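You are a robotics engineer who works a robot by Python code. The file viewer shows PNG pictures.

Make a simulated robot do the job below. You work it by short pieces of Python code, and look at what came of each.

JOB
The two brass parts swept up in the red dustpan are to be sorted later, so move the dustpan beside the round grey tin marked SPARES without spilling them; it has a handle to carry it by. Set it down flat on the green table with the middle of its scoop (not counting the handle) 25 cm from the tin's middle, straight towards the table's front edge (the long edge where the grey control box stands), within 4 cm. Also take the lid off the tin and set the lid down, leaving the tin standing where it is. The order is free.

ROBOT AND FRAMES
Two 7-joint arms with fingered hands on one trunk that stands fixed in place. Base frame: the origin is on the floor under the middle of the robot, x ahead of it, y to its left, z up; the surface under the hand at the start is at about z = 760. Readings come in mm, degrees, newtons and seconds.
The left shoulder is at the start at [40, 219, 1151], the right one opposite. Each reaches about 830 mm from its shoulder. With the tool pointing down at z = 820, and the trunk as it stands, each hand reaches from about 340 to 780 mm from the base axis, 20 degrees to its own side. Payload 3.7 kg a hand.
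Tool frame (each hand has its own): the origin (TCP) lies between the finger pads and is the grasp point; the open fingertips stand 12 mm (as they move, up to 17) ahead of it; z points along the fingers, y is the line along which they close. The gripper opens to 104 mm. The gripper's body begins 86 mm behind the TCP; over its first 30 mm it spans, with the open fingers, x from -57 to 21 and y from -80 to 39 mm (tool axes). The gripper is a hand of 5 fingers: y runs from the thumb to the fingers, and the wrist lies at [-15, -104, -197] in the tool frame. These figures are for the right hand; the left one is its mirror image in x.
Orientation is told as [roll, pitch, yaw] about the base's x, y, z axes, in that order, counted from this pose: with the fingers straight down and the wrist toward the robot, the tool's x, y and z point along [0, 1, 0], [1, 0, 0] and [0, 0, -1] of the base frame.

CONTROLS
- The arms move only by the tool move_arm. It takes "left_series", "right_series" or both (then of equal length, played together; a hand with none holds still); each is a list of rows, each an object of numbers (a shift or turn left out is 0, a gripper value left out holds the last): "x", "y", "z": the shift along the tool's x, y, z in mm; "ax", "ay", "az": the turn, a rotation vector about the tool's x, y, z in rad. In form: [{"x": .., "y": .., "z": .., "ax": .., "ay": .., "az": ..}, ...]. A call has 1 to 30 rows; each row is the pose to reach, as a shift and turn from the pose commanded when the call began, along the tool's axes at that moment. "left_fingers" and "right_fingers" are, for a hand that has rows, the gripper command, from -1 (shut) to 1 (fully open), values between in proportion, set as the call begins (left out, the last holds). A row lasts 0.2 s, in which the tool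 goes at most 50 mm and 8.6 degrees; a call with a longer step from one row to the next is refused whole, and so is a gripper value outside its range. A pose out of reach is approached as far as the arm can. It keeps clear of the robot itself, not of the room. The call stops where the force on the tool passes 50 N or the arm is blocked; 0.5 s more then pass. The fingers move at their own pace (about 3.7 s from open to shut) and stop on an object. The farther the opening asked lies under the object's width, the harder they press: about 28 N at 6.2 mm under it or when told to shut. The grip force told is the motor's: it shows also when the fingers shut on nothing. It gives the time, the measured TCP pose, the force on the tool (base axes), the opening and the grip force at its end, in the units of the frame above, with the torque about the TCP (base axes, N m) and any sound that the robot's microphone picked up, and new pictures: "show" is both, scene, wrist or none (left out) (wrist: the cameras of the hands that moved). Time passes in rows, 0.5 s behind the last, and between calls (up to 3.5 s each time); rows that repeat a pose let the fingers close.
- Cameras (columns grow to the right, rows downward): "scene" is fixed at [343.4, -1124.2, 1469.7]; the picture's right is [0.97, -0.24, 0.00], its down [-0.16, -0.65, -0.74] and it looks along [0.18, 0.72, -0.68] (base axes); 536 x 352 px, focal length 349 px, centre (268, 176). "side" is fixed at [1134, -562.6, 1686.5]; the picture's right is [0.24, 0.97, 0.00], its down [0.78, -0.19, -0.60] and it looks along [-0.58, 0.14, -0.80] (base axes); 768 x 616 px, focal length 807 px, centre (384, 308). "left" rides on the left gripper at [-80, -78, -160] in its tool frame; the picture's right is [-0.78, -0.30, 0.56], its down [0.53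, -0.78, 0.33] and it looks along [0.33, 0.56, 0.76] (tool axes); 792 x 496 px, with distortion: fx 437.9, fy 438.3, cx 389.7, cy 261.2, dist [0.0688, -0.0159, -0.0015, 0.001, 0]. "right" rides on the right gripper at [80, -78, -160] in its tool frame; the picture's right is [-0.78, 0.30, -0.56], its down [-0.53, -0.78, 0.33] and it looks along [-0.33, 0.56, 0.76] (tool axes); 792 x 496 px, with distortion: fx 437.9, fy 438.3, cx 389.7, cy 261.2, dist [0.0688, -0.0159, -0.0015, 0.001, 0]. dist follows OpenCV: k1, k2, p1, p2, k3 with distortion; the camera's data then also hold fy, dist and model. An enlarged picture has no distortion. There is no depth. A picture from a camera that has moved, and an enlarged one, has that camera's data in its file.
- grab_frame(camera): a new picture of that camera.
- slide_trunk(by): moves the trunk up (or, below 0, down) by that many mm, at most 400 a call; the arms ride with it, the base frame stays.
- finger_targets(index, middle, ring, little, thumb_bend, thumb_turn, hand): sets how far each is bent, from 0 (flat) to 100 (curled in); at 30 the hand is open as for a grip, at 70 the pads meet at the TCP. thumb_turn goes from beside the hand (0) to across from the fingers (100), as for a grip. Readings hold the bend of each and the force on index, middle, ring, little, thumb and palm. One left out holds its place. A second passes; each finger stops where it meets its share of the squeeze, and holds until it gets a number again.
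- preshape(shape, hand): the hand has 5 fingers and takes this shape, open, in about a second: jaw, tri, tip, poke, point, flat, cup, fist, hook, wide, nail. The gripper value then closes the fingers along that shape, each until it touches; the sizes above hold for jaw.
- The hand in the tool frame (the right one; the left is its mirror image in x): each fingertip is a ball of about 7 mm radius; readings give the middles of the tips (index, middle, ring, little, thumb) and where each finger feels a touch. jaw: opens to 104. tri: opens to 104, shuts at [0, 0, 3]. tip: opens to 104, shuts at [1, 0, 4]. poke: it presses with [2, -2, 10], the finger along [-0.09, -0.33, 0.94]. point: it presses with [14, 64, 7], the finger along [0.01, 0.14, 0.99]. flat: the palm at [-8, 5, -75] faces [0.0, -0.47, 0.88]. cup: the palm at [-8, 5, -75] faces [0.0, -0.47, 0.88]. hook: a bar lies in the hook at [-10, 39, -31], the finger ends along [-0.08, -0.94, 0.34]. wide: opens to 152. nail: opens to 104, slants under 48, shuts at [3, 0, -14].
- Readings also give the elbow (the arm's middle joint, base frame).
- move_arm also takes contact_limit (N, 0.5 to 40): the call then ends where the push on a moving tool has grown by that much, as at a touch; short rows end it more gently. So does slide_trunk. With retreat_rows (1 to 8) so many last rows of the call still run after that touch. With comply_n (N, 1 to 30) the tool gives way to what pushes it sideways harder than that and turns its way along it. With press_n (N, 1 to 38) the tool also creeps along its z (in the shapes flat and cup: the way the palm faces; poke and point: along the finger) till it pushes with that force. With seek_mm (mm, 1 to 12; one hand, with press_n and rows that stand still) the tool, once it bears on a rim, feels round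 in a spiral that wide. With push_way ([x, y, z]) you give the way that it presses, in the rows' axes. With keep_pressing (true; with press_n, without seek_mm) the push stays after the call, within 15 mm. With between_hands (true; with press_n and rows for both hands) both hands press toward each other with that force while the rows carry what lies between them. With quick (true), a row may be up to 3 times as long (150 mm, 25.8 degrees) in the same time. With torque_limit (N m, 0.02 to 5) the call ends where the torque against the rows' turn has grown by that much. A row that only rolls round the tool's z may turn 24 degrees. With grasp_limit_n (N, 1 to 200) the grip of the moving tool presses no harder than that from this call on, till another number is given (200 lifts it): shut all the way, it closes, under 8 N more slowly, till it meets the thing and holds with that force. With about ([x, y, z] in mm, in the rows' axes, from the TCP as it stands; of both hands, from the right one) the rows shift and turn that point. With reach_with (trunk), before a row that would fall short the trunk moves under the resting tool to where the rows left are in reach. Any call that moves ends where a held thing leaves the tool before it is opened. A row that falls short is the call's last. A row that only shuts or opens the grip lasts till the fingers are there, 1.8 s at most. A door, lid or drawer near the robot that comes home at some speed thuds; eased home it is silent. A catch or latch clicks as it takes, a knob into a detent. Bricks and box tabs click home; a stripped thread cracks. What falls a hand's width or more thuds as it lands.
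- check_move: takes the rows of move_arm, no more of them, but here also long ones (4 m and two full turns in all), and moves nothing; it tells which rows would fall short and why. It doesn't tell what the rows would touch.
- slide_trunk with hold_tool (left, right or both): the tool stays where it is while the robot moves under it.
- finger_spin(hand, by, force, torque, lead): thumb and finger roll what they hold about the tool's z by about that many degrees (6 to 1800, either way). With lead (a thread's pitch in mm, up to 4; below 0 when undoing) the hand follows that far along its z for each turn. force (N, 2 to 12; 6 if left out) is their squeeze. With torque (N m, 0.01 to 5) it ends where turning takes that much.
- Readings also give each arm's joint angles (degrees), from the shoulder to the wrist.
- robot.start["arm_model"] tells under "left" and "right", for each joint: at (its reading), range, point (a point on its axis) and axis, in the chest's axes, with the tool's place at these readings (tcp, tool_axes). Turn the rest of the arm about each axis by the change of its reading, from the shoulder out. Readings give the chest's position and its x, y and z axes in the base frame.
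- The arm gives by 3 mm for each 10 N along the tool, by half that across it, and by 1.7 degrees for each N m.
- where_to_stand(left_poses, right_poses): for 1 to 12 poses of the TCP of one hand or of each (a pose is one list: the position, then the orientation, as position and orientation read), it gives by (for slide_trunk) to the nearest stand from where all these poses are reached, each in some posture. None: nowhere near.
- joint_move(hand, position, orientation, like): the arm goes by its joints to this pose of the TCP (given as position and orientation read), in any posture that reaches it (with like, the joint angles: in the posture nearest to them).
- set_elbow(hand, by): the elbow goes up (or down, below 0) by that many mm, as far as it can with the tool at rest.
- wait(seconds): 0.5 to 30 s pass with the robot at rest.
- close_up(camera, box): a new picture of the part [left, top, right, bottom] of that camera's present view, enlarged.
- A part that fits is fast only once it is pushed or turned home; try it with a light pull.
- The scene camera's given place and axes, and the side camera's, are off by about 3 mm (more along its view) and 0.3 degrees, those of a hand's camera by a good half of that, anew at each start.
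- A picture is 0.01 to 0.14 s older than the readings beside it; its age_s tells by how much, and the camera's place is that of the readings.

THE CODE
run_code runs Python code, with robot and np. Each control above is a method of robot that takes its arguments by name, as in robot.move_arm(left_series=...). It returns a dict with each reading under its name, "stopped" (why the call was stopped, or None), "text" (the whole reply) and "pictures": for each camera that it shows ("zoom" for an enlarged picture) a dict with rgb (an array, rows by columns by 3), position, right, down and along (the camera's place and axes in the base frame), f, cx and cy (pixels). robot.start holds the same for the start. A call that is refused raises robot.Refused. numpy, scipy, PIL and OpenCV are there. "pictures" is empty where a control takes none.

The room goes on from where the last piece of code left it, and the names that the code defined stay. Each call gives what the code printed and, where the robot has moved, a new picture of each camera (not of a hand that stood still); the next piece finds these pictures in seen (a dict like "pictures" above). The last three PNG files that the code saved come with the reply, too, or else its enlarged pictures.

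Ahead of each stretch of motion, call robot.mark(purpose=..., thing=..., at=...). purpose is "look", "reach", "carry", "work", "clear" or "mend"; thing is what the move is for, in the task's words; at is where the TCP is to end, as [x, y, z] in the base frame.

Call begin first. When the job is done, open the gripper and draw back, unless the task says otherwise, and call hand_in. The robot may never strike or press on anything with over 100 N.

Request:
begin()

```text
The code runs in /workdir/runs/start0.
time: 0.0
left_position: [549.7, -86.4, 1055.0]
left_orientation: [0.1, 0.1, 0.0]
left_wrist_force: [-0.5, -0.1, 0.0]
left_moment: [-0.03, 0.03, 0.03]
left_grip_width: 103.6
left_grip_force: 0.0
left_shape: jaw
left_bend: [30.0, 30.0, 30.0, 30.0, 30.0, 97.0]
left_finger forces: [0.1, 0.0, 0.0, 0.0, 0.0, 0.0]
left_fingertips: [[-6.3, 58.3, 2.4], [10.6, 58.8, 3.8], [29.0, 59.6, 0.0], [43.9, 57.4, -18.8], [0.4, -59.7, 2.2]]
left_joint angles: [93.5, 0.2, -74.8, 75.7, 53.9, -94.2, 69.7]
left_elbow: [355.4, 202.0, 1173.5]
right_position: [344.8, -387.0, 1079.8]
right_orientation: [-0.2, 0.1, 0.0]
right_wrist_force: [-0.2, -0.3, 0.0]
right_moment: [-0.03, 0.0, -0.01]
right_grip_width: 103.8
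right_grip_force: 0.1
right_shape: jaw
right_bend: [30.0, 30.0, 30.0, 30.0, 30.0, 97.0]
right_finger forces: [0.1, 0.1, 0.0, 0.0, 0.0, 0.1]
right_fingertips: [[5.8, 58.2, 3.1], [-11.1, 58.9, 3.9], [-27.3, 58.8, 0.3], [-42.5, 56.5, -19.3], [-0.7, -59.6, 2.1]]
right_joint angles: [41.7, 115.6, -25.3, 129.6, 98.9, -59.1, 30.3]
right_elbow: [-32.7, -510.0, 1258.5]
trunk travel left (down, up): [-387.0, 84.0]
chest position: [1.8, -3.1, 1149.7]
chest axes: [[1.0, 0.0, -0.0013], [0.0, 1.0, 0.0022], [0.0013, -0.0022, 1.0]]
at 0 s; pictures: scene, right, left, side
```

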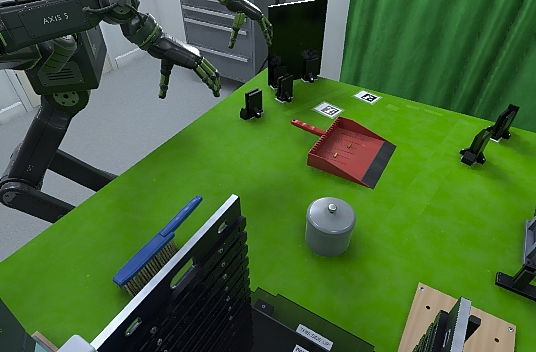

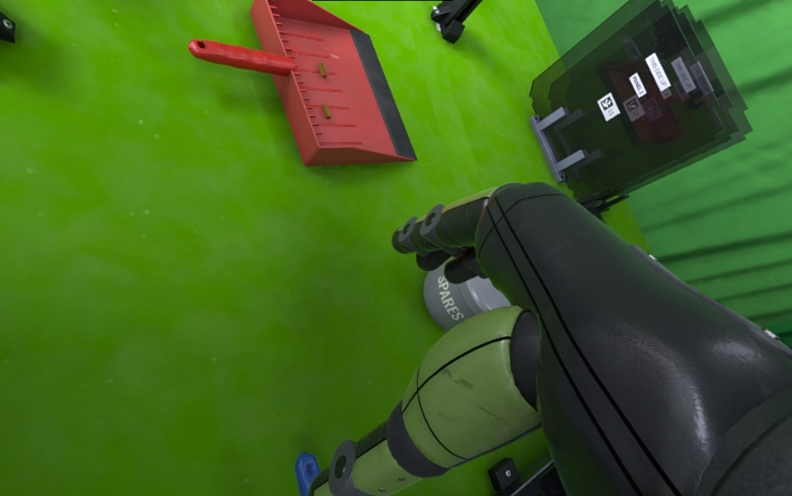

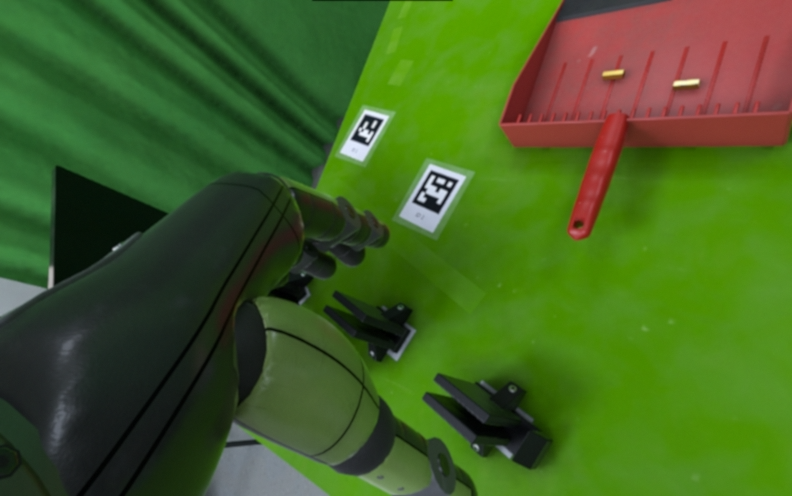

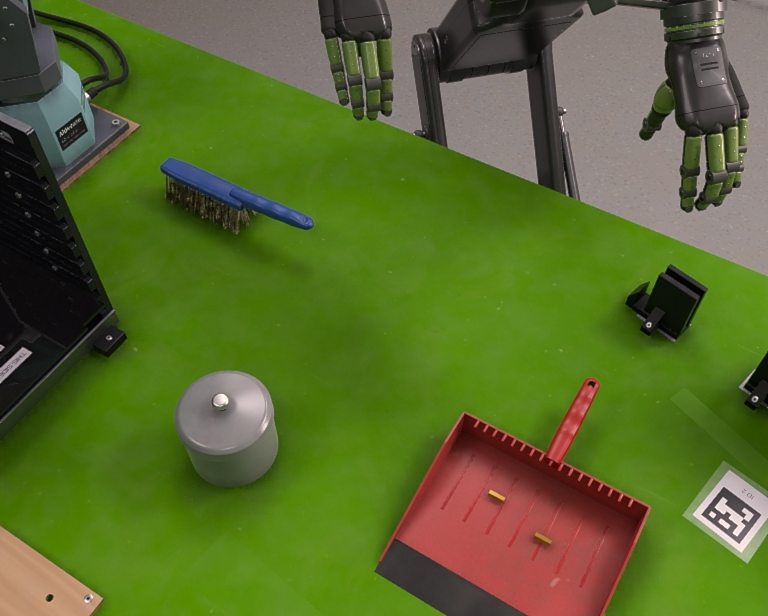

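```python
from PIL import Image
import json
S=robot.start
print(S.keys())
for k,p in S['pictures'].items():
    print(k,{a:(b if a!='rgb' else b.shape) for a,b in p.items()})
print(S['arm_model'])
def save(p,name,scale=1):
    im=Image.fromarray(p['rgb'] if isinstance(p,dict) else p)
    if scale!=1: im=im.resize((int(im.width*scale),int(im.height*scale)),Image.LANCZOS)
    im.save(name)
save(S['pictures']['scene'],'scene0.png',2.5)
z=robot.close_up(camera='scene',box=[0,200,230,352]); save(z['pictures']['zoom'],'z1.png')
z=robot.close_up(camera='side',box=[0,0,250,200]); save(z['pictures']['zoom'],'z2.png')
print({a:(b if a!='rgb' else b.shape) for a,b in z['pictures']['zoom'].items()})
```

```text
dict_keys(['stopped', 'text', 'time', 'left_position', 'left_orientation', 'left_wrist_force', 'left_moment', 'left_grip_width', 'left_grip_force', 'left_shape', 'left_bend', 'left_finger forces', 'left_fingertips', 'left_joint angles', 'left_elbow', 'right_position', 'right_orientation', 'right_wrist_force', 'right_moment', 'right_grip_width', 'right_grip_force', 'right_shape', 'right_bend', 'right_finger forces', 'right_fingertips', 'right_joint angles', 'right_elbow', 'trunk travel left (down, up)', 'chest position', 'chest axes', 'pictures', 'arm_model'])
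scene {'position': array([  343.4, -1124.2,  1469.7]), 'right': array([ 0.9699, -0.2434,  0.    ]), 'down': array([-0.1643, -0.6549, -0.7377]), 'along': array([ 0.1796,  0.7155, -0.6752]), 'f': 349.4, 'cx': 268.0, 'cy': 176.0, 'age_s': 0.106, 'rgb': (352, 536, 3)}
right {'position': array([ 267. , -306.8, 1239.2]), 'right': array([ 0.2961, -0.7763,  0.5566]), 'down': array([-0.7767, -0.5348, -0.3326]), 'along': array([ 0.5558, -0.3339, -0.7613]), 'f': 437.9, 'cx': 389.7, 'cy': 261.2, 'fy': 438.3, 'dist': array([ 0.0688, -0.0159, -0.0015,  0.001 ,  0.    ]), 'model': 'radial', 'age_s': 0.053, 'rgb': (496, 792, 3)}
left {'position': array([ 472.7, -164.7, 1216. ]), 'right': array([-0.2957, -0.7763, -0.5566]), 'down': array([-0.7777,  0.534 , -0.3318]), 'along': array([ 0.5549,  0.3347, -0.7616]), 'f': 437.9, 'cx': 389.7, 'cy': 261.2, 'fy': 438.3, 'dist': array([ 0.0688, -0.0159, -0.0015,  0.001 ,  0.    ]), 'model': 'radial', 'age_s': 0.026, 'rgb': (496, 792, 3)}
side {'position': array([1134. , -562.6, 1686.5]), 'right': array([0.2402, 0.9707, 0.    ]), 'down': array([ 0.7758, -0.192 , -0.6011]), 'along': array([-0.5835,  0.1444, -0.7992]), 'f': 806.8, 'cx': 384.0, 'cy': 308.0, 'age_s': 0.075, 'rgb': (616, 768, 3)}
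{'left': {'at': [93.54, 0.17, -74.85, 75.74, 53.92, -94.22, 69.67], 'range': [[-66.0, 170.0], [-23.0, 147.0], [-147.0, 147.0], [2.0, 144.0], [-164.0, 164.0], [-115.0, 115.0], [-172.0, 172.0]], 'point': [[38.5, 153.2, 0.3], [38.5, 221.7, 0.1], [133.5, 222.0, 6.1], [354.8, 203.4, 25.4], [396.0, 120.7, 50.7], [442.4, -65.3, 104.5], [475.5, -65.4, 60.6]], 'axis': [[0.0, -1.0, 0.0022], [-0.063, 0.0022, 0.998], [-0.998, -0.0032, -0.0629], [0.0616, -0.2635, -0.9627], [-0.2327, 0.9341, -0.2706], [-0.7481, -0.3498, -0.5639], [-0.6026, 0.0023, 0.798]], 'slides': [False, False, False, False, False, False, False], 'tcp': [547.0, -80.8, -92.6], 'tool_axes': [[-0.0006, 1.0, -0.0033], [1.0, 0.0006, 0.001], [0.001, -0.0033, -1.0]]}, 'right': {'at': [41.68, 115.59, -25.32, 129.59, 98.89, -59.09, 30.25], 'range': [[-66.0, 170.0], [-23.0, 147.0], [-147.0, 147.0], [2.0, 144.0], [-164.0, 164.0], [-115.0, 115.0], [-172.0, 172.0]], 'point': [[38.5, -148.0, 1.0], [38.5, -216.5, 1.1], [11.1, -302.3, 32.0], [-34.1, -506.1, 110.3], [57.7, -481.8, 122.6], [237.1, -395.7, 129.8], [270.3, -395.8, 85.9]], 'axis': [[0.0, -1.0, 0.0022], [-0.746, -0.0015, -0.666], [-0.2877, -0.9012, 0.3243], [-0.2238, 0.3924, 0.8921], [0.9009, 0.4325, 0.0358], [0.402, -0.8626, 0.307], [0.6032, -0.0028, -0.7976]], 'slides': [False, False, False, False, False, False, False], 'tcp': [341.9, -381.4, -67.4], 'tool_axes': [[-0.0001, 1.0, -0.0036], [1.0, 0.0002, 0.0017], [0.0017, -0.0036, -1.0]]}}
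{'position': array([1134. , -562.6, 1686.5]), 'right': array([0.2402, 0.9707, 0.    ]), 'down': array([ 0.7758, -0.192 , -0.6011]), 'along': array([-0.5835,  0.1444, -0.7992]), 'f': 2478.6, 'cx': 1179.6, 'cy': 946.2, 'age_s': 0.075, 'rgb': (616, 768, 3)}
at 0 s; pictures: scene0.png, z1.png, z2.png
```

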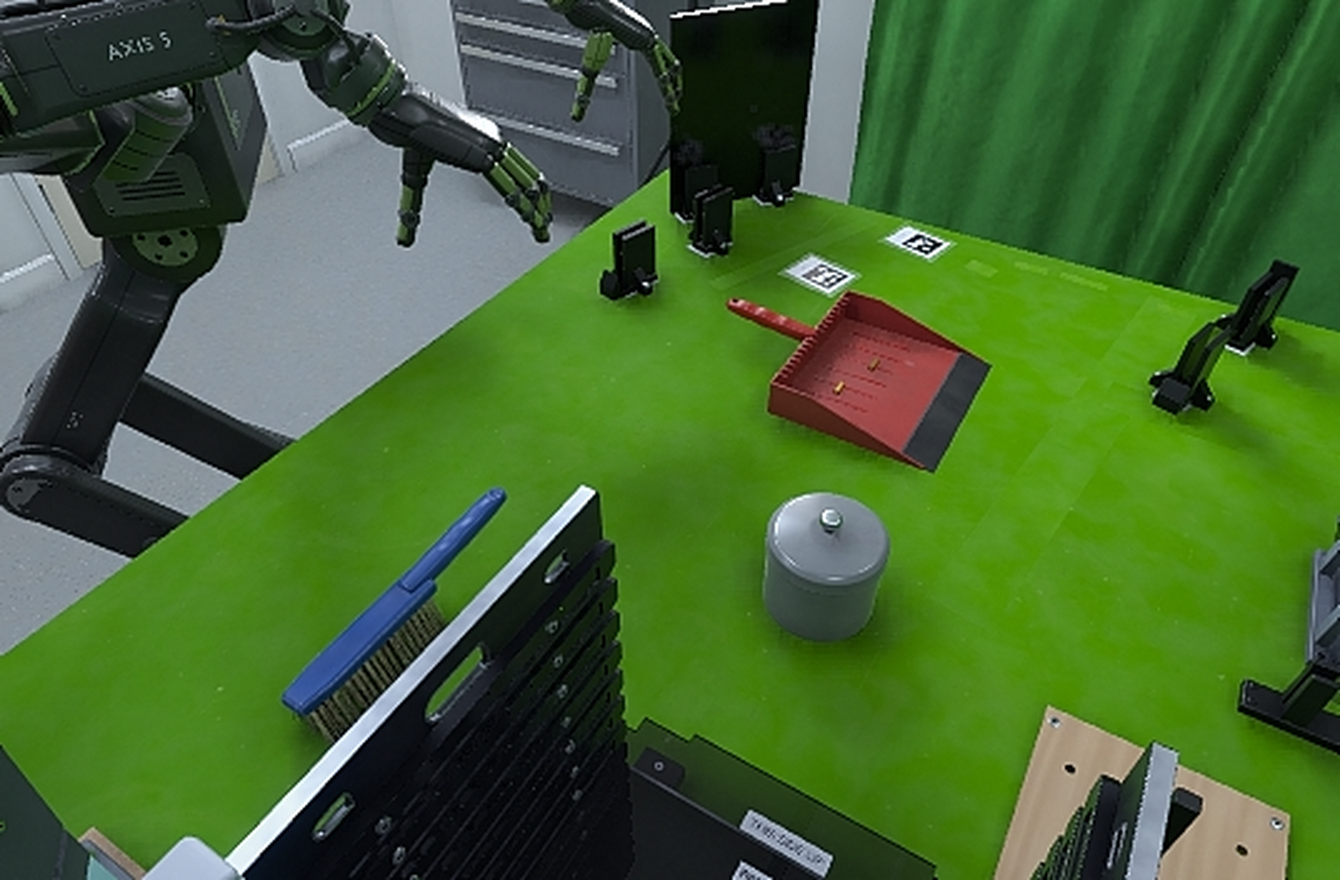

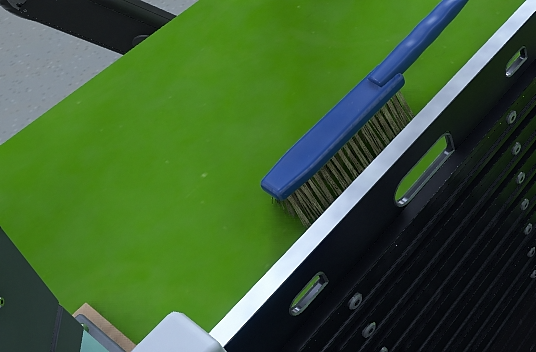

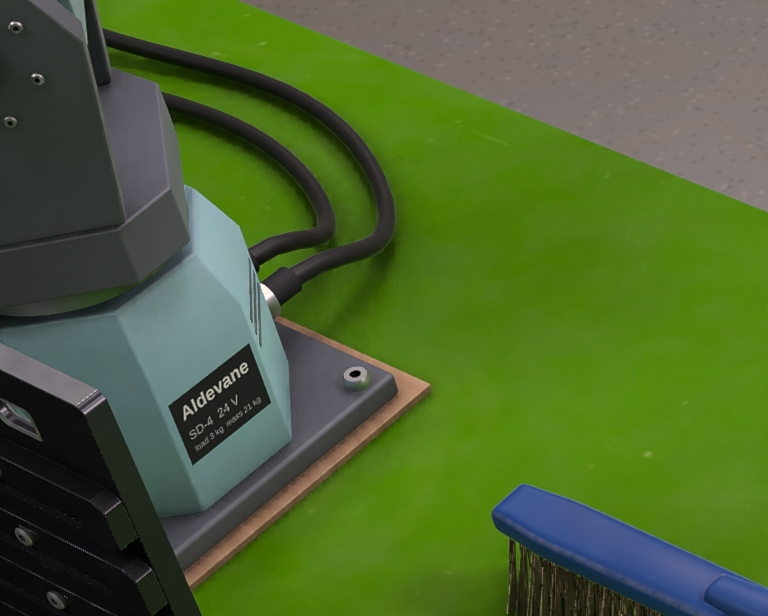

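```python
import cv2
def ray(p,u,v):
    if p.get('dist') is not None:
        K=np.array([[p['f'],0,p['cx']],[0,p.get('fy',p['f']),p['cy']],[0,0,1]])
        x,y=cv2.undistortPoints(np.array([[[u,v]]],float),K,np.array(p['dist'],float))[0,0]
    else:
        x=(u-p['cx'])/p['f']; y=(v-p['cy'])/p['f']
    d=np.array(p['right'])*x+np.array(p['down'])*y+np.array(p['along'])
    return np.array(p['position'],float),d/np.linalg.norm(d)
def onz(p,u,v,z=760):
    o,d=ray(p,u,v); return o+d*(z-o[2])/d[2]
def proj(p,P):
    P=np.atleast_2d(np.array(P,float))-p['position']
    x=P@p['right'];y=P@p['down'];z=P@p['along']
    x=x/z;y=y/z
    if p.get('dist') is not None:
        k1,k2,p1,p2,k3=p['dist'];r2=x*x+y*y
        rad=1+k1*r2+k2*r2**2+k3*r2**3
        xd=x*rad+2*p1*x*y+p2*(r2+2*x*x); yd=y*rad+p1*(r2+2*y*y)+2*p2*x*y
        xd=np.where(r2>2.2,1e3,xd)
        x,y=xd,yd
    u=p['f']*x+p['cx'];v=p.get('fy',p['f'])*y+p['cy']
    u=np.where(z>0,u,-1e4)
    return np.stack([u,v],-1)
def tri(obs):
    A=np.zeros((3,3));b=np.zeros(3);R=[]
    for p,u,v in obs:
        o,d=ray(p,u,v);M=np.eye(3)-np.outer(d,d);A+=M;b+=M@o;R.append((o,M))
    X=np.linalg.solve(A,b)
    return X,[round(float(np.linalg.norm(M@(X-o))),1) for o,M in R]
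def topdown(p,z=760,xr=(-200,1600),yr=(-1500,700),s=2.0):
    xs=np.arange(xr[1],xr[0],-s);ys=np.arange(yr[1],yr[0],-s)
    X,Y=np.meshgrid(xs,ys,indexing='ij')
    uv=proj(p,np.stack([X.ravel(),Y.ravel(),np.full(X.size,z)],-1)).reshape(X.shape+(2,)).astype(np.float32)
    return cv2.remap(p['rgb'],uv[...,0],uv[...,1],cv2.INTER_LINEAR)
P0=S['pictures']
def grid(im,xr=(-200,1600),yr=(-1500,700),s=2.0,st=200):
    im=im.copy()
    for x in range(int(np.ceil(xr[0]/st)*st),xr[1],st):
        r=int((xr[1]-x)/s);cv2.line(im,(0,r),(im.shape[1],r),(255,255,255),1);cv2.putText(im,str(x),(2,r-2),0,0.45,(255,255,0),1)
    for y in range(int(np.ceil(yr[0]/st)*st),yr[1],st):
        c=int((yr[1]-y)/s);cv2.line(im,(c,0),(c,im.shape[0]),(255,255,255),1);cv2.putText(im,str(y),(c+2,14),0,0.45,(255,255,0),1)
    return im
save(grid(topdown(P0['scene'])),'td_scene.png')
save(grid(topdown(P0['side'])),'td_side.png')
save(grid(topdown(P0['right'])),'td_right.png')
for uv in [(82,0),(400,129),(767,276)]: print('side edge',onz(P0['side'],*uv))
for uv in [(0,262),(120,176),(267,68)]: print('scene edge',onz(P0['scene'],*uv))
for uv in [(322,77),(400,97),(535,131)]: print('scene left edge',onz(P0['scene'],*uv))
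for uv in [(535,0),(560,57),(645,250)]: print('right far edge',onz(P0['right'],*uv))
```

```text
side edge [-442.74274962 -799.46473377  760.        ]
side edge [  89.19457549 -275.60947647  760.        ]
side edge [536.24308178 169.6787953  760.        ]
scene edge [-157.56442139 -510.40047553  760.        ]
scene edge [ 100.35147457 -263.77265718  760.        ]
scene edge [704.6323511  333.72639856 760.        ]
scene left edge [915.89391333 190.28928326 760.        ]
scene left edge [1157.4641853   -47.06848351  760.        ]
scene left edge [1495.58307135 -373.32915898  760.        ]
right far edge [1619.53157646 -644.29146877  760.        ]
right far edge [1493.0952262  -769.62018349  760.        ]
right far edge [ 1084.77395481 -1146.27210712   760.        ]
at 0 s; pictures: td_scene.png, td_side.png, td_right.png
```

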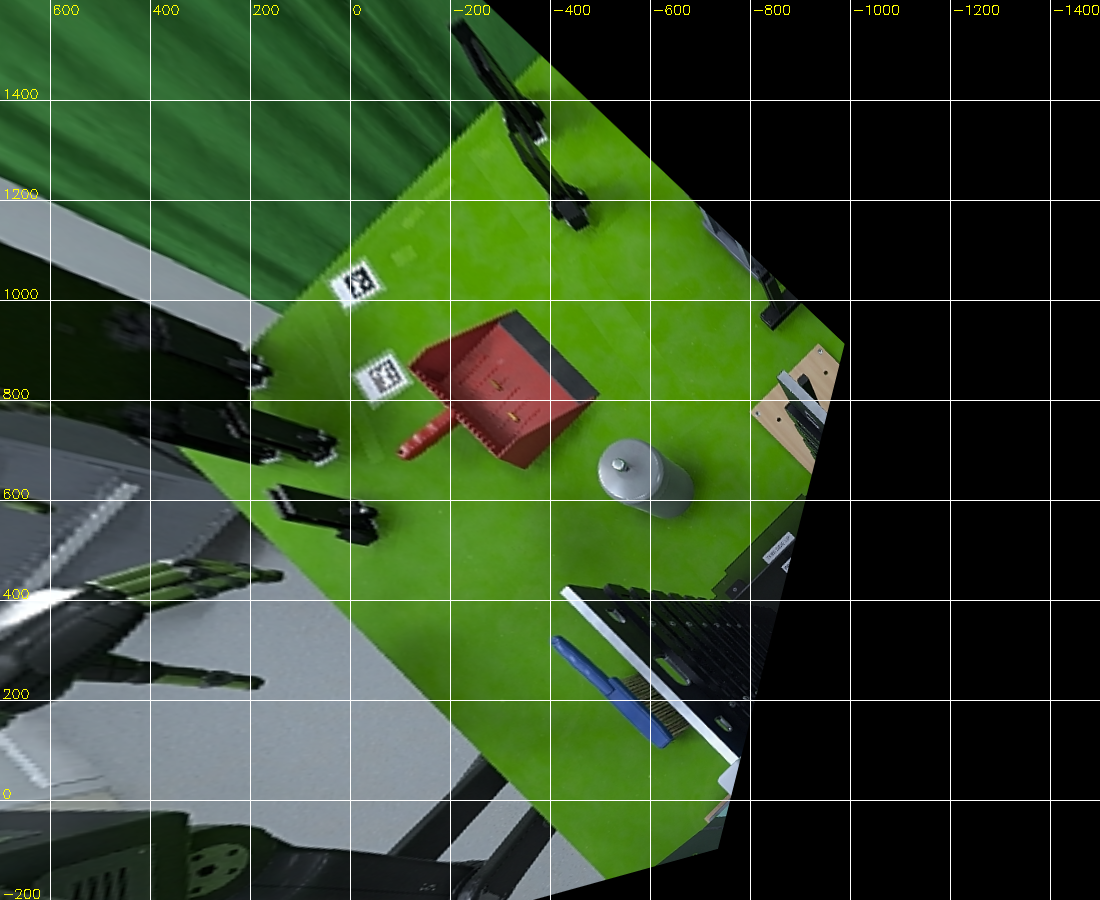

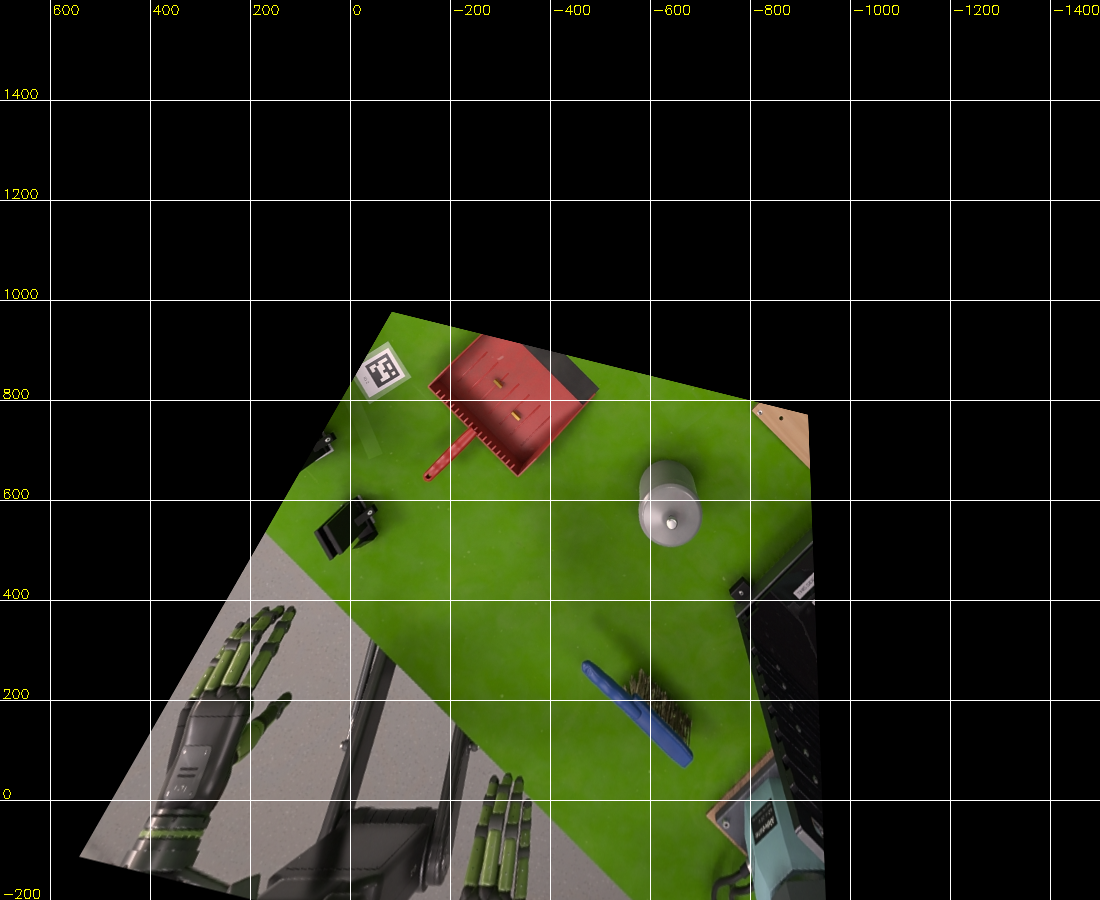

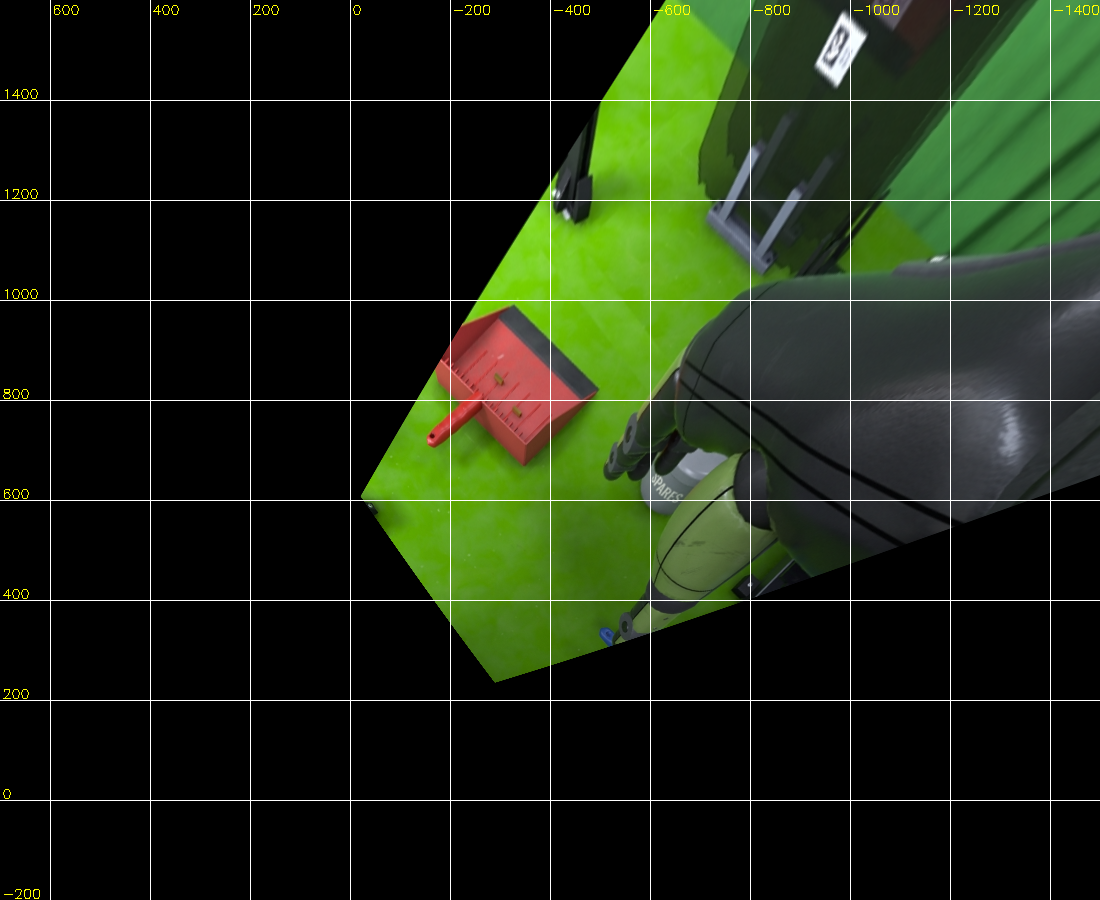

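```python
Z={}
def zoom(cam,box,name,scale=1):
    z=robot.close_up(camera=cam,box=box)['pictures']['zoom']; Z[name]=z; save(z,name+'.png',scale); print(name,z['rgb'].shape,z['f']); return z
zoom('side',[148,360,308,490],'tin_side')
zoom('scene',[280,192,380,260],'tin_scene',2)
zoom('side',[490,360,670,504],'h_side')
```

```text
tin_side (616, 768, 3) 3823.2
tin_scene (352, 536, 3) 1808.5
h_side (616, 768, 3) 3442.5
at 0 s; pictures: tin_side.png, tin_scene.png, h_side.png
```

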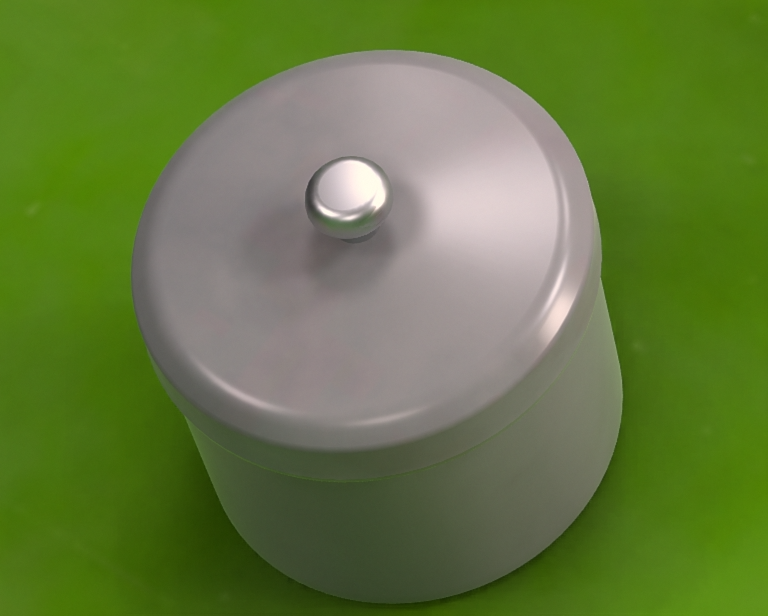

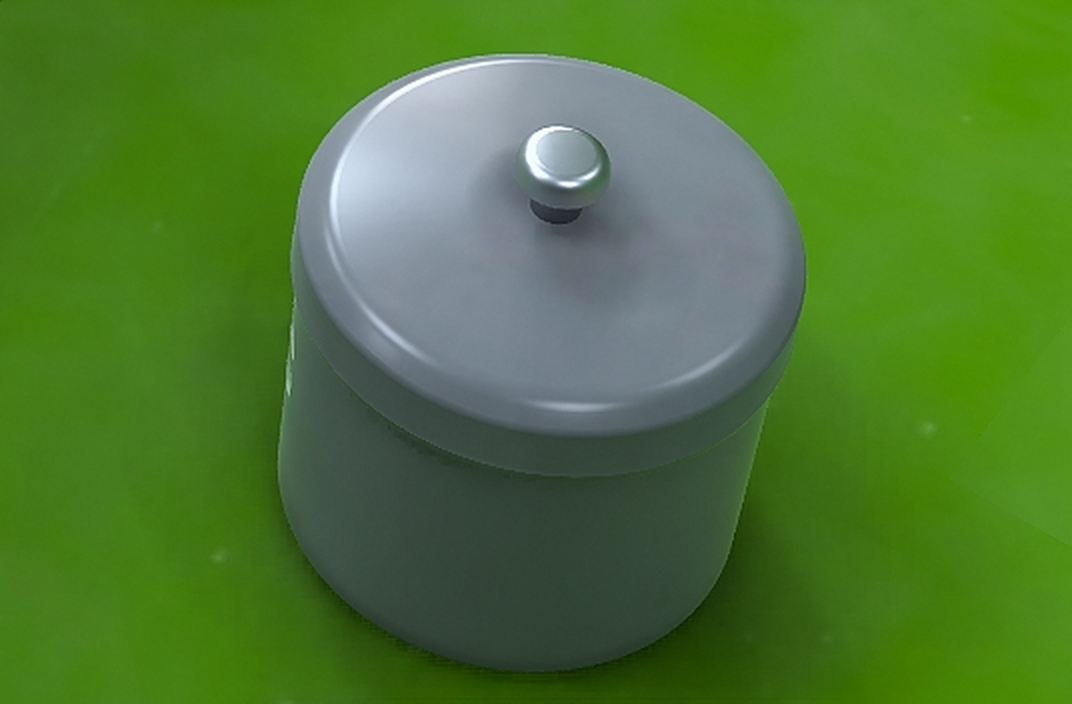

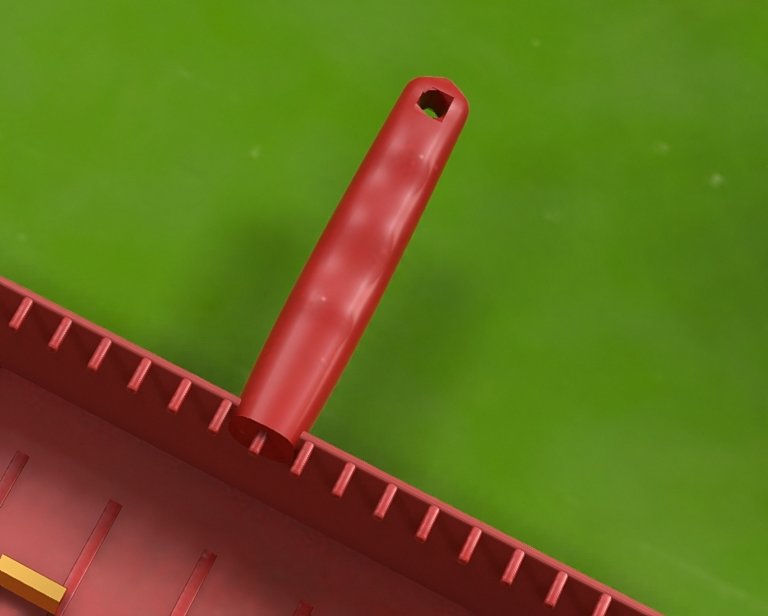

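```python
zoom('scene',[280,110,402,192],'h_scene',2)
zoom('left',[480,30,792,260],'h_left')
zoom('right',[160,0,440,180],'h_right')
```

```text
h_scene (352, 536, 3) 1499.7
h_left (498, 792, 3) 968.4
h_right (498, 792, 3) 1246.4
at 0 s; pictures: h_scene.png, h_left.png, h_right.png
```

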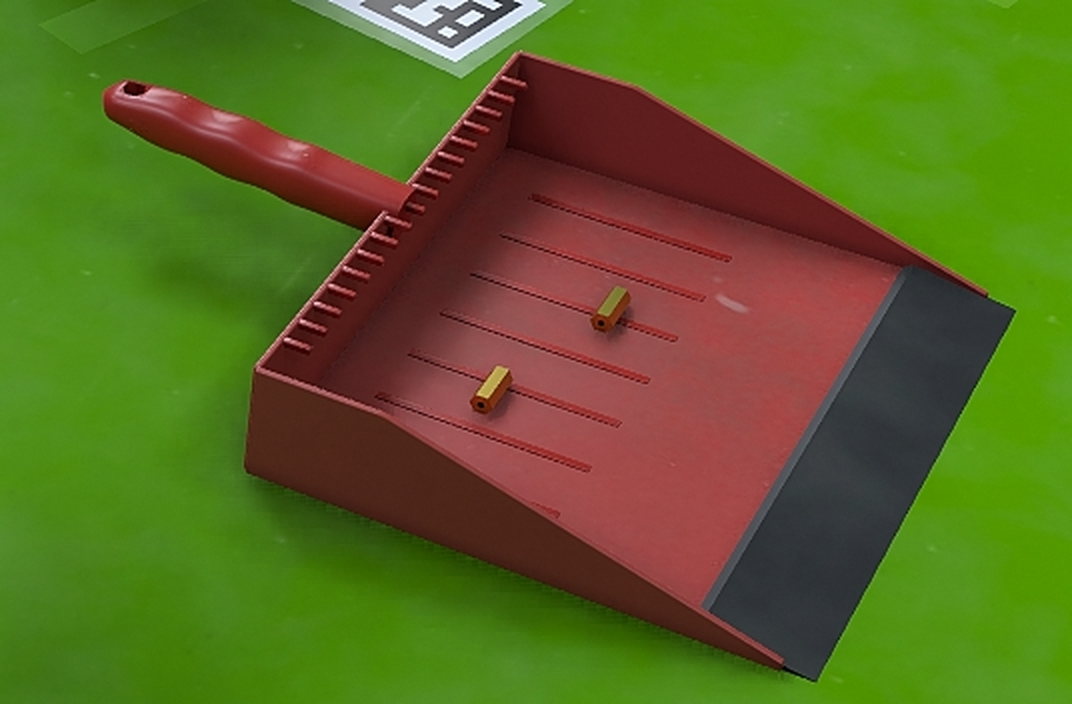

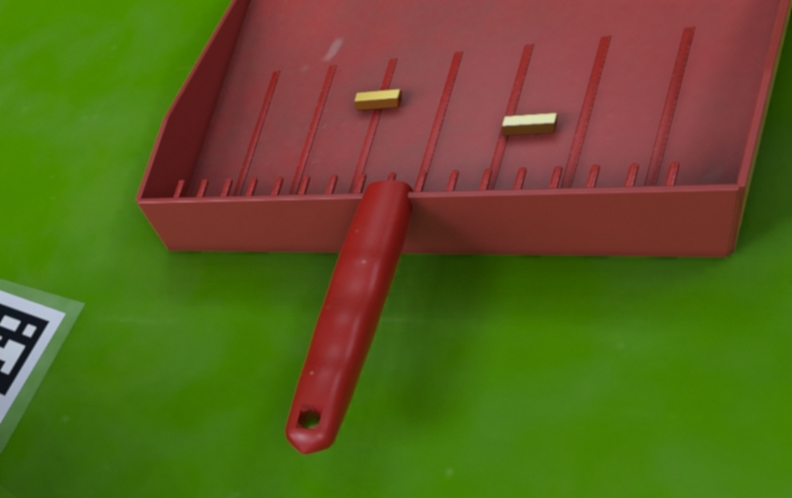

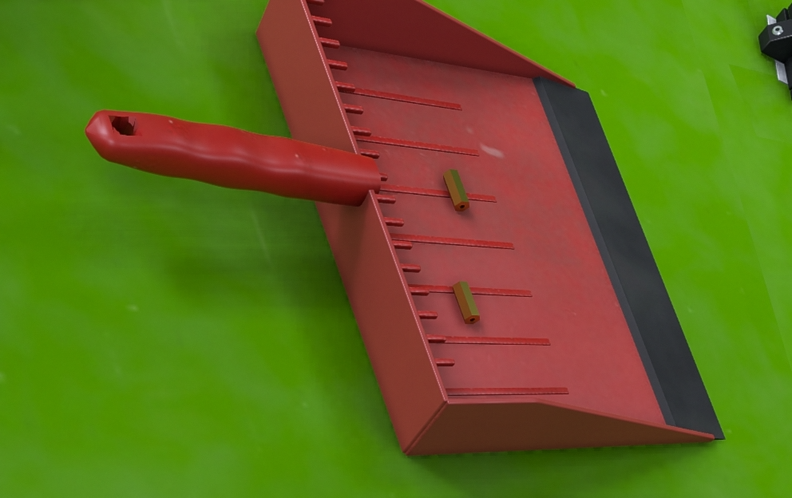

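```python
np.set_printoptions(precision=1,suppress=True)
hs,hc,hl,hr=Z['h_side'],Z['h_scene'],Z['h_left'],Z['h_right']
print('knob top',tri([(Z['tin_side'],347,186),(Z['tin_scene'],563/2,151/2)]))
print('knob mid',tri([(Z['tin_side'],348.5,197.5),(Z['tin_scene'],563.5/2,167/2)]))
print('hole top',tri([(hs,434,104),(hc,135/2,88/2),(hl,309,418),(hr,123,125)]))
print('handle root top',tri([(hs,268,426),(hl,388,182),(hr,378,170)]))
print('back right top',tri([(P0['side'],465,412.5),(hc,257/2,369/2),(hl,742,187),(hr,446,401)]))
print('back left top',tri([(P0['side'],650,507.5),(hc,520/2,53/2),(hl,138,201)]))
print('back right bottom',tri([(hc,246/2,470/2),(hl,733,256),(hr,406,455)]))
print('back left bottom',tri([(hl,168,251),(hr,257,36)]))
print('lip right',tri([(P0['side'],375.5,571),(hc,816/2,681/2),(hr,724,439)]))
print('lip left',tri([(hc,1016/2,311/2),(hr,587,92)]))
print('brass1',tri([(P0['side'],497,496.5),(hc,491/2,390/2),(hl,529,124),(hr,466,302)]))
print('brass2',tri([(P0['side'],542.5,539.5),(hc,611/2,309/2),(hl,378,99),(hr,456,190)]))
print('brush tip',tri([(P0['side'],310,224),(P0['scene'],199,198.5),(P0['right'],306,460)]))
print('brush end',tri([(P0['side'],164,164),(P0['scene'],117,281)]))
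print('rack top corner',tri([(P0['side'],32,127),(P0['scene'],238,196)]))
print('clamp top',tri([(P0['side'],688,278),(P0['scene'],253.5,90.5)]))
```

```text
knob top (array([ 622. , -631.3,  873.1]), [1.6, 1.6])
knob mid (array([ 622.4, -631.8,  868.4]), [1.5, 1.5])
hole top (array([ 675.5, -180.1,  814.1]), [1.7, 3.9, 2.2, 1.0])
handle root top (array([ 760.5, -264.9,  808.4]), [2.1, 1.7, 0.9])
back right top (array([ 669.5, -347. ,  804.3]), [3.9, 4.0, 3.3, 1.0])
back left top (array([ 841.5, -175.1,  802.7]), [1.7, 4.6, 3.8])
back right bottom (array([ 666.5, -349.1,  759.7]), [2.7, 1.2, 1.6])
back left bottom (array([ 847.2, -175.1,  751.4]), [0.7, 0.7])
lip right (array([ 820.9, -497.2,  756.7]), [2.4, 3.7, 3.3])
lip left (array([ 988.8, -327.9,  757.9]), [3.5, 3.5])
brass1 (array([ 770.3, -333.4,  765. ]), [2.8, 5.1, 3.3, 1.2])
brass2 (array([ 834.4, -298.1,  764.9]), [2.3, 5.3, 3.6, 1.0])
brush tip (array([ 327. , -477.9,  823.2]), [4.2, 3.8, 4.1])
brush end (array([ 134. , -669.7,  811.5]), [3.4, 3.4])
rack top corner (array([ 386. , -769.1, 1108. ]), [2.3, 2.3])
clamp top (array([569.8,  -3.3, 844.9]), [1.2, 1.2])
at 0 s; pictures: none, as the robot has not moved
```

```python
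zoom('side',[220,160,350,264],'b_side')
zoom('scene',[140,185,230,245],'b_scene',2)
zoom('scene',[110,15,245,105],'hand_scene',2)
```

```text
b_side (616, 768, 3) 4766.6
b_scene (352, 536, 3) 2049.6
hand_scene (352, 536, 3) 1366.4
at 0 s; pictures: b_side.png, b_scene.png, hand_scene.png
```

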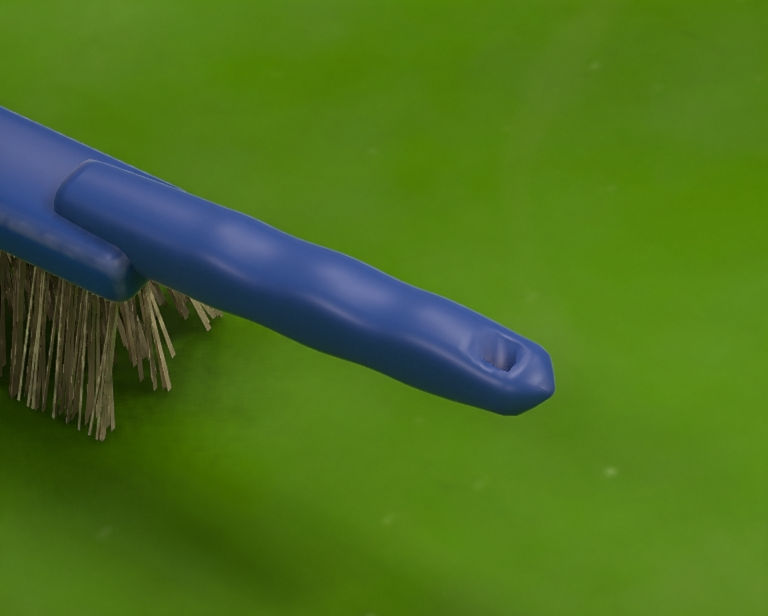

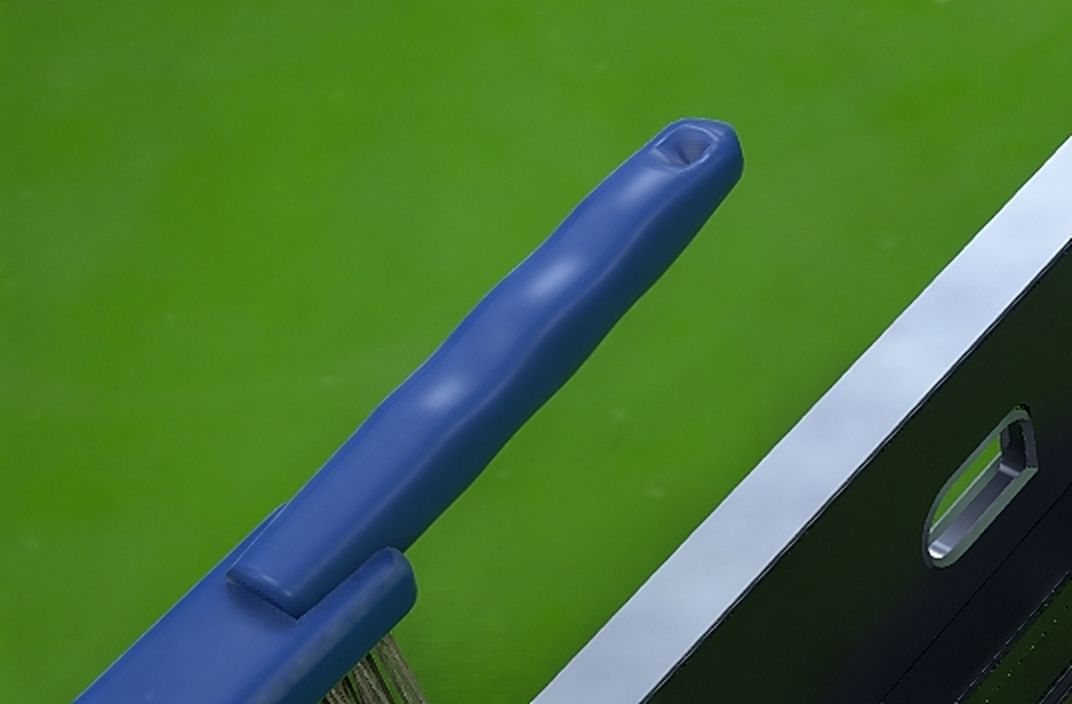

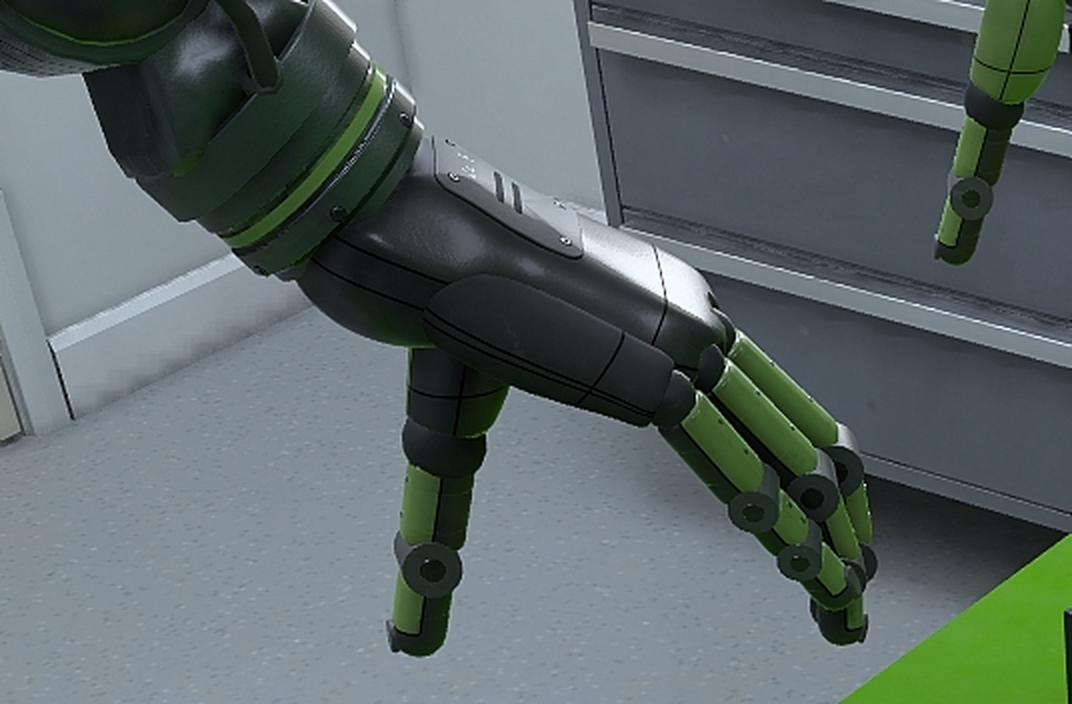

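```python
zoom('right',[240,410,380,496],'b_right')
zoom('right',[370,200,560,340],'t_right')
zoom('scene',[0,280,110,352],'c_scene',2)
```

```text
b_right (498, 792, 3) 2508.9
t_right (498, 792, 3) 1562.4
c_scene (352, 536, 3) 1702.4
at 0 s; pictures: b_right.png, t_right.png, c_scene.png
```

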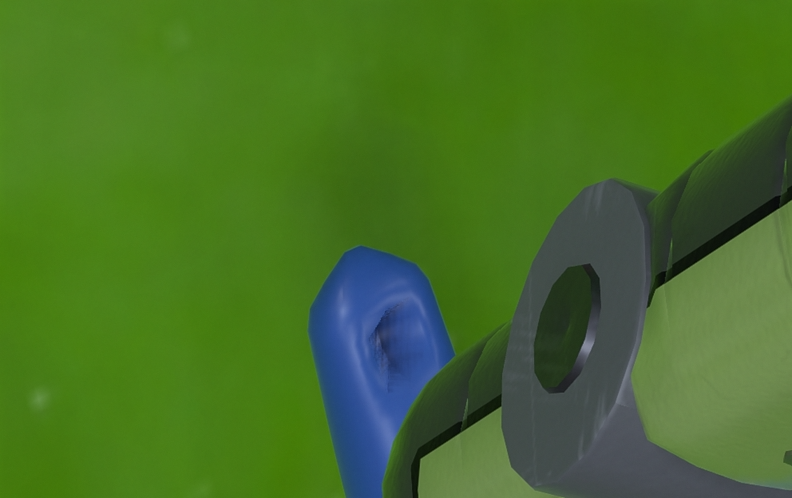

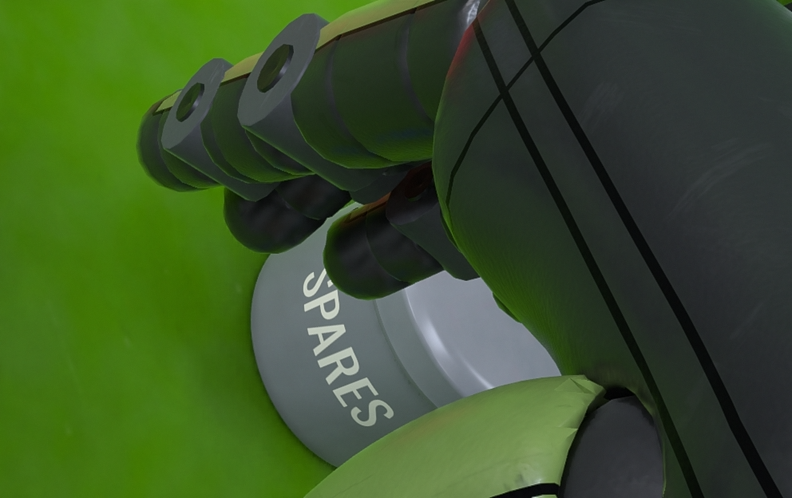

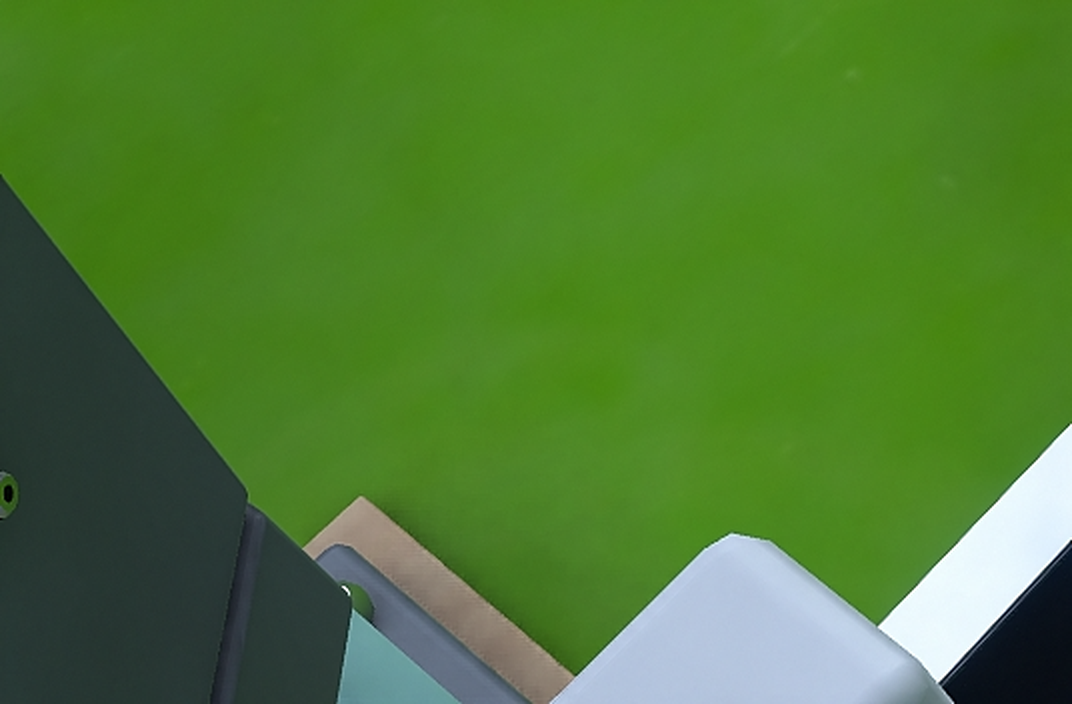

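```python
from scipy.optimize import least_squares
from scipy.spatial.transform import Rotation as Rot, Slerp
camof={'h_side':'side','h_scene':'scene','h_left':'left','h_right':'right','tin_side':'side','tin_scene':'scene','b_side':'side','b_scene':'scene','b_right':'right','c_scene':'scene','hand_scene':'scene','t_right':'right'}
for k in P0: Z[k]=P0[k]; camof[k]=k
OBS={
'knobtop':[('tin_side',347,186),('tin_scene',563/2,151/2)],
'knobmid':[('tin_side',348.5,197.5),('tin_scene',563.5/2,167/2)],
'hole':[('h_side',434,104),('h_scene',135/2,88/2),('h_left',309,418),('h_right',123,125)],
'root':[('h_side',268,426),('h_left',388,182),('h_right',378,170)],
'brt':[('side',465.5,413),('h_scene',257/2,369/2),('h_left',742,187),('h_right',446,401)],
'blt':[('side',650,508),('h_scene',520/2,53/2),('h_left',138,201)],
'brb':[('h_scene',246/2,470/2),('h_left',733,256),('h_right',406,455)],
'lipr':[('side',375.5,571.5),('h_scene',816/2,681/2),('h_right',724,439)],
'lipl':[('h_scene',1016/2,311/2),('h_right',587,92)],
'brass1':[('side',497.5,497),('h_scene',491/2,390/2),('h_left',529,124),('h_right',466,302)],
'brass2':[('side',543,540),('h_scene',611/2,309/2),('h_left',378,99),('h_right',456,190)],
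'bhole':[('b_side',496,350),('b_scene',683/2,147/2),('b_right',403,345)],
'btip':[('b_side',554,389),('b_scene',730/2,124/2),('b_right',360,247)],
'speck':[('b_side',611,472),('b_right',39,399)],
'board':[('side',140,125.8),('c_scene',361/2,496/2)],
}
cams=['scene','side','left','right']
def adj(p,x):
    q=dict(p);R=Rot.from_rotvec(np.radians(x[3:])).as_matrix()
    q['position']=p['position']+x[0]*p['right']+x[1]*p['down']+x[2]*p['along']
    for a in('right','down','along'):q[a]=R@p[a]
    return q
names=list(OBS)
def res(v):
    r=[]
    for i,c in enumerate(cams):
        s=np.array([2,2,4,.2,.2,.2])*(1 if i<2 else .55); r+=list(v[6*i:6*i+6]/s)
    for j,nm in enumerate(names):
        X=v[24+3*j:27+3*j]
        for k,u,w in OBS[nm]:
            i=cams.index(camof[k]);o,d=ray(adj(Z[k],v[6*i:6*i+6]),u,w)
            r+=list(np.cross(d,X-o)/0.7)
    return np.array(r)
v0=np.concatenate([np.zeros(24)]+[tri([(Z[k],u,w) for k,u,w in OBS[n]])[0] for n in names])
sol=least_squares(res,v0,loss='soft_l1');V=sol.x
CORR={c:V[6*i:6*i+6] for i,c in enumerate(cams)}
with np.printoptions(precision=2): print(CORR)
PT={}
for n in names:
    X,e=tri([(adj(Z[k],CORR[camof[k]]),u,w) for k,u,w in OBS[n]]);PT[n]=X;print(n,X,e)
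A={k:adj(Z[k],CORR[camof[k]]) for k in Z}
print('fingertips in hand_scene')
R0=np.array([[0,1,0],[1,0,0],[0,0,-1.]]).T
def Rof(o): return Rot.from_euler('xyz',o,degrees=True).as_matrix()@R0
def oof(R): return Rot.from_matrix(R@R0.T).as_euler('xyz',degrees=True)
tips=np.array(S['right_fingertips'])@Rof(S['right_orientation']).T+S['right_position']
print(proj(A['hand_scene'],tips)*2, proj(Z['hand_scene'],tips)*2)
print(proj(A['t_right'],tips), proj(Z['t_right'],tips))
```

```text
{'scene': array([ 0.64, -0.8 , -3.99,  0.12, -0.24,  0.05]), 'side': array([-0.5 , -1.78, -1.17, -0.02,  0.2 ,  0.1 ]), 'left': array([ 0.96,  0.23,  3.76, -0.01,  0.06,  0.01]), 'right': array([-0.13, -0.54, -0.71,  0.06, -0.02, -0.05])}
knobtop [ 622.2 -633.2  881.4] [0.3, 0.3]
knobmid [ 622.7 -633.8  876.6] [0.2, 0.2]
hole [ 673.6 -180.7  819.4] [0.7, 0.4, 0.6, 0.5]
root [ 756.7 -264.4  811.7] [0.3, 0.2, 0.4]
brt [ 668.5 -346.   807.9] [0.8, 0.0, 0.7, 0.1]
blt [ 839.4 -175.9  807.7] [0.2, 0.1, 0.2]
brb [ 667.3 -347.2  761.5] [0.6, 0.7, 0.3]
lipr [ 819.9 -497.5  761.7] [0.3, 0.3, 0.1]
lipl [ 991.6 -326.5  760.7] [0.3, 0.3]
brass1 [ 768.9 -332.6  768.7] [0.1, 0.4, 0.3, 0.1]
brass2 [ 832.7 -297.5  768.6] [0.5, 0.3, 0.4, 0.5]
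bhole [ 322.1 -483.8  836.1] [0.3, 0.3, 0.2]
btip [ 332.9 -472.6  830.3] [0.8, 0.6, 0.4]
speck [ 301.1 -455.7  761.9] [0.0, 0.0]
board [ -30.  -712.7  767. ] [0.2, 0.2]
fingertips in hand_scene
[[825.4 574.9]
 [835.7 604.2]
 [841.7 619.9]
 [834.3 584. ]
 [418.8 628.9]] [[827.7 561.2]
 [838.2 590.6]
 [844.3 606.3]
 [836.7 569.9]
 [419.3 616.8]]
[[ 184.3  139.7]
 [ 270.1  200.8]
 [ 365.9  251. ]
 [ 532.   275.7]
 [ -76.6 1028.2]] [[ 183.1  135.7]
 [ 269.   197.2]
 [ 365.   247.7]
 [ 531.6  272.5]
 [ -80.6 1026.2]]
at 0 s; pictures: none, as the robot has not moved
```

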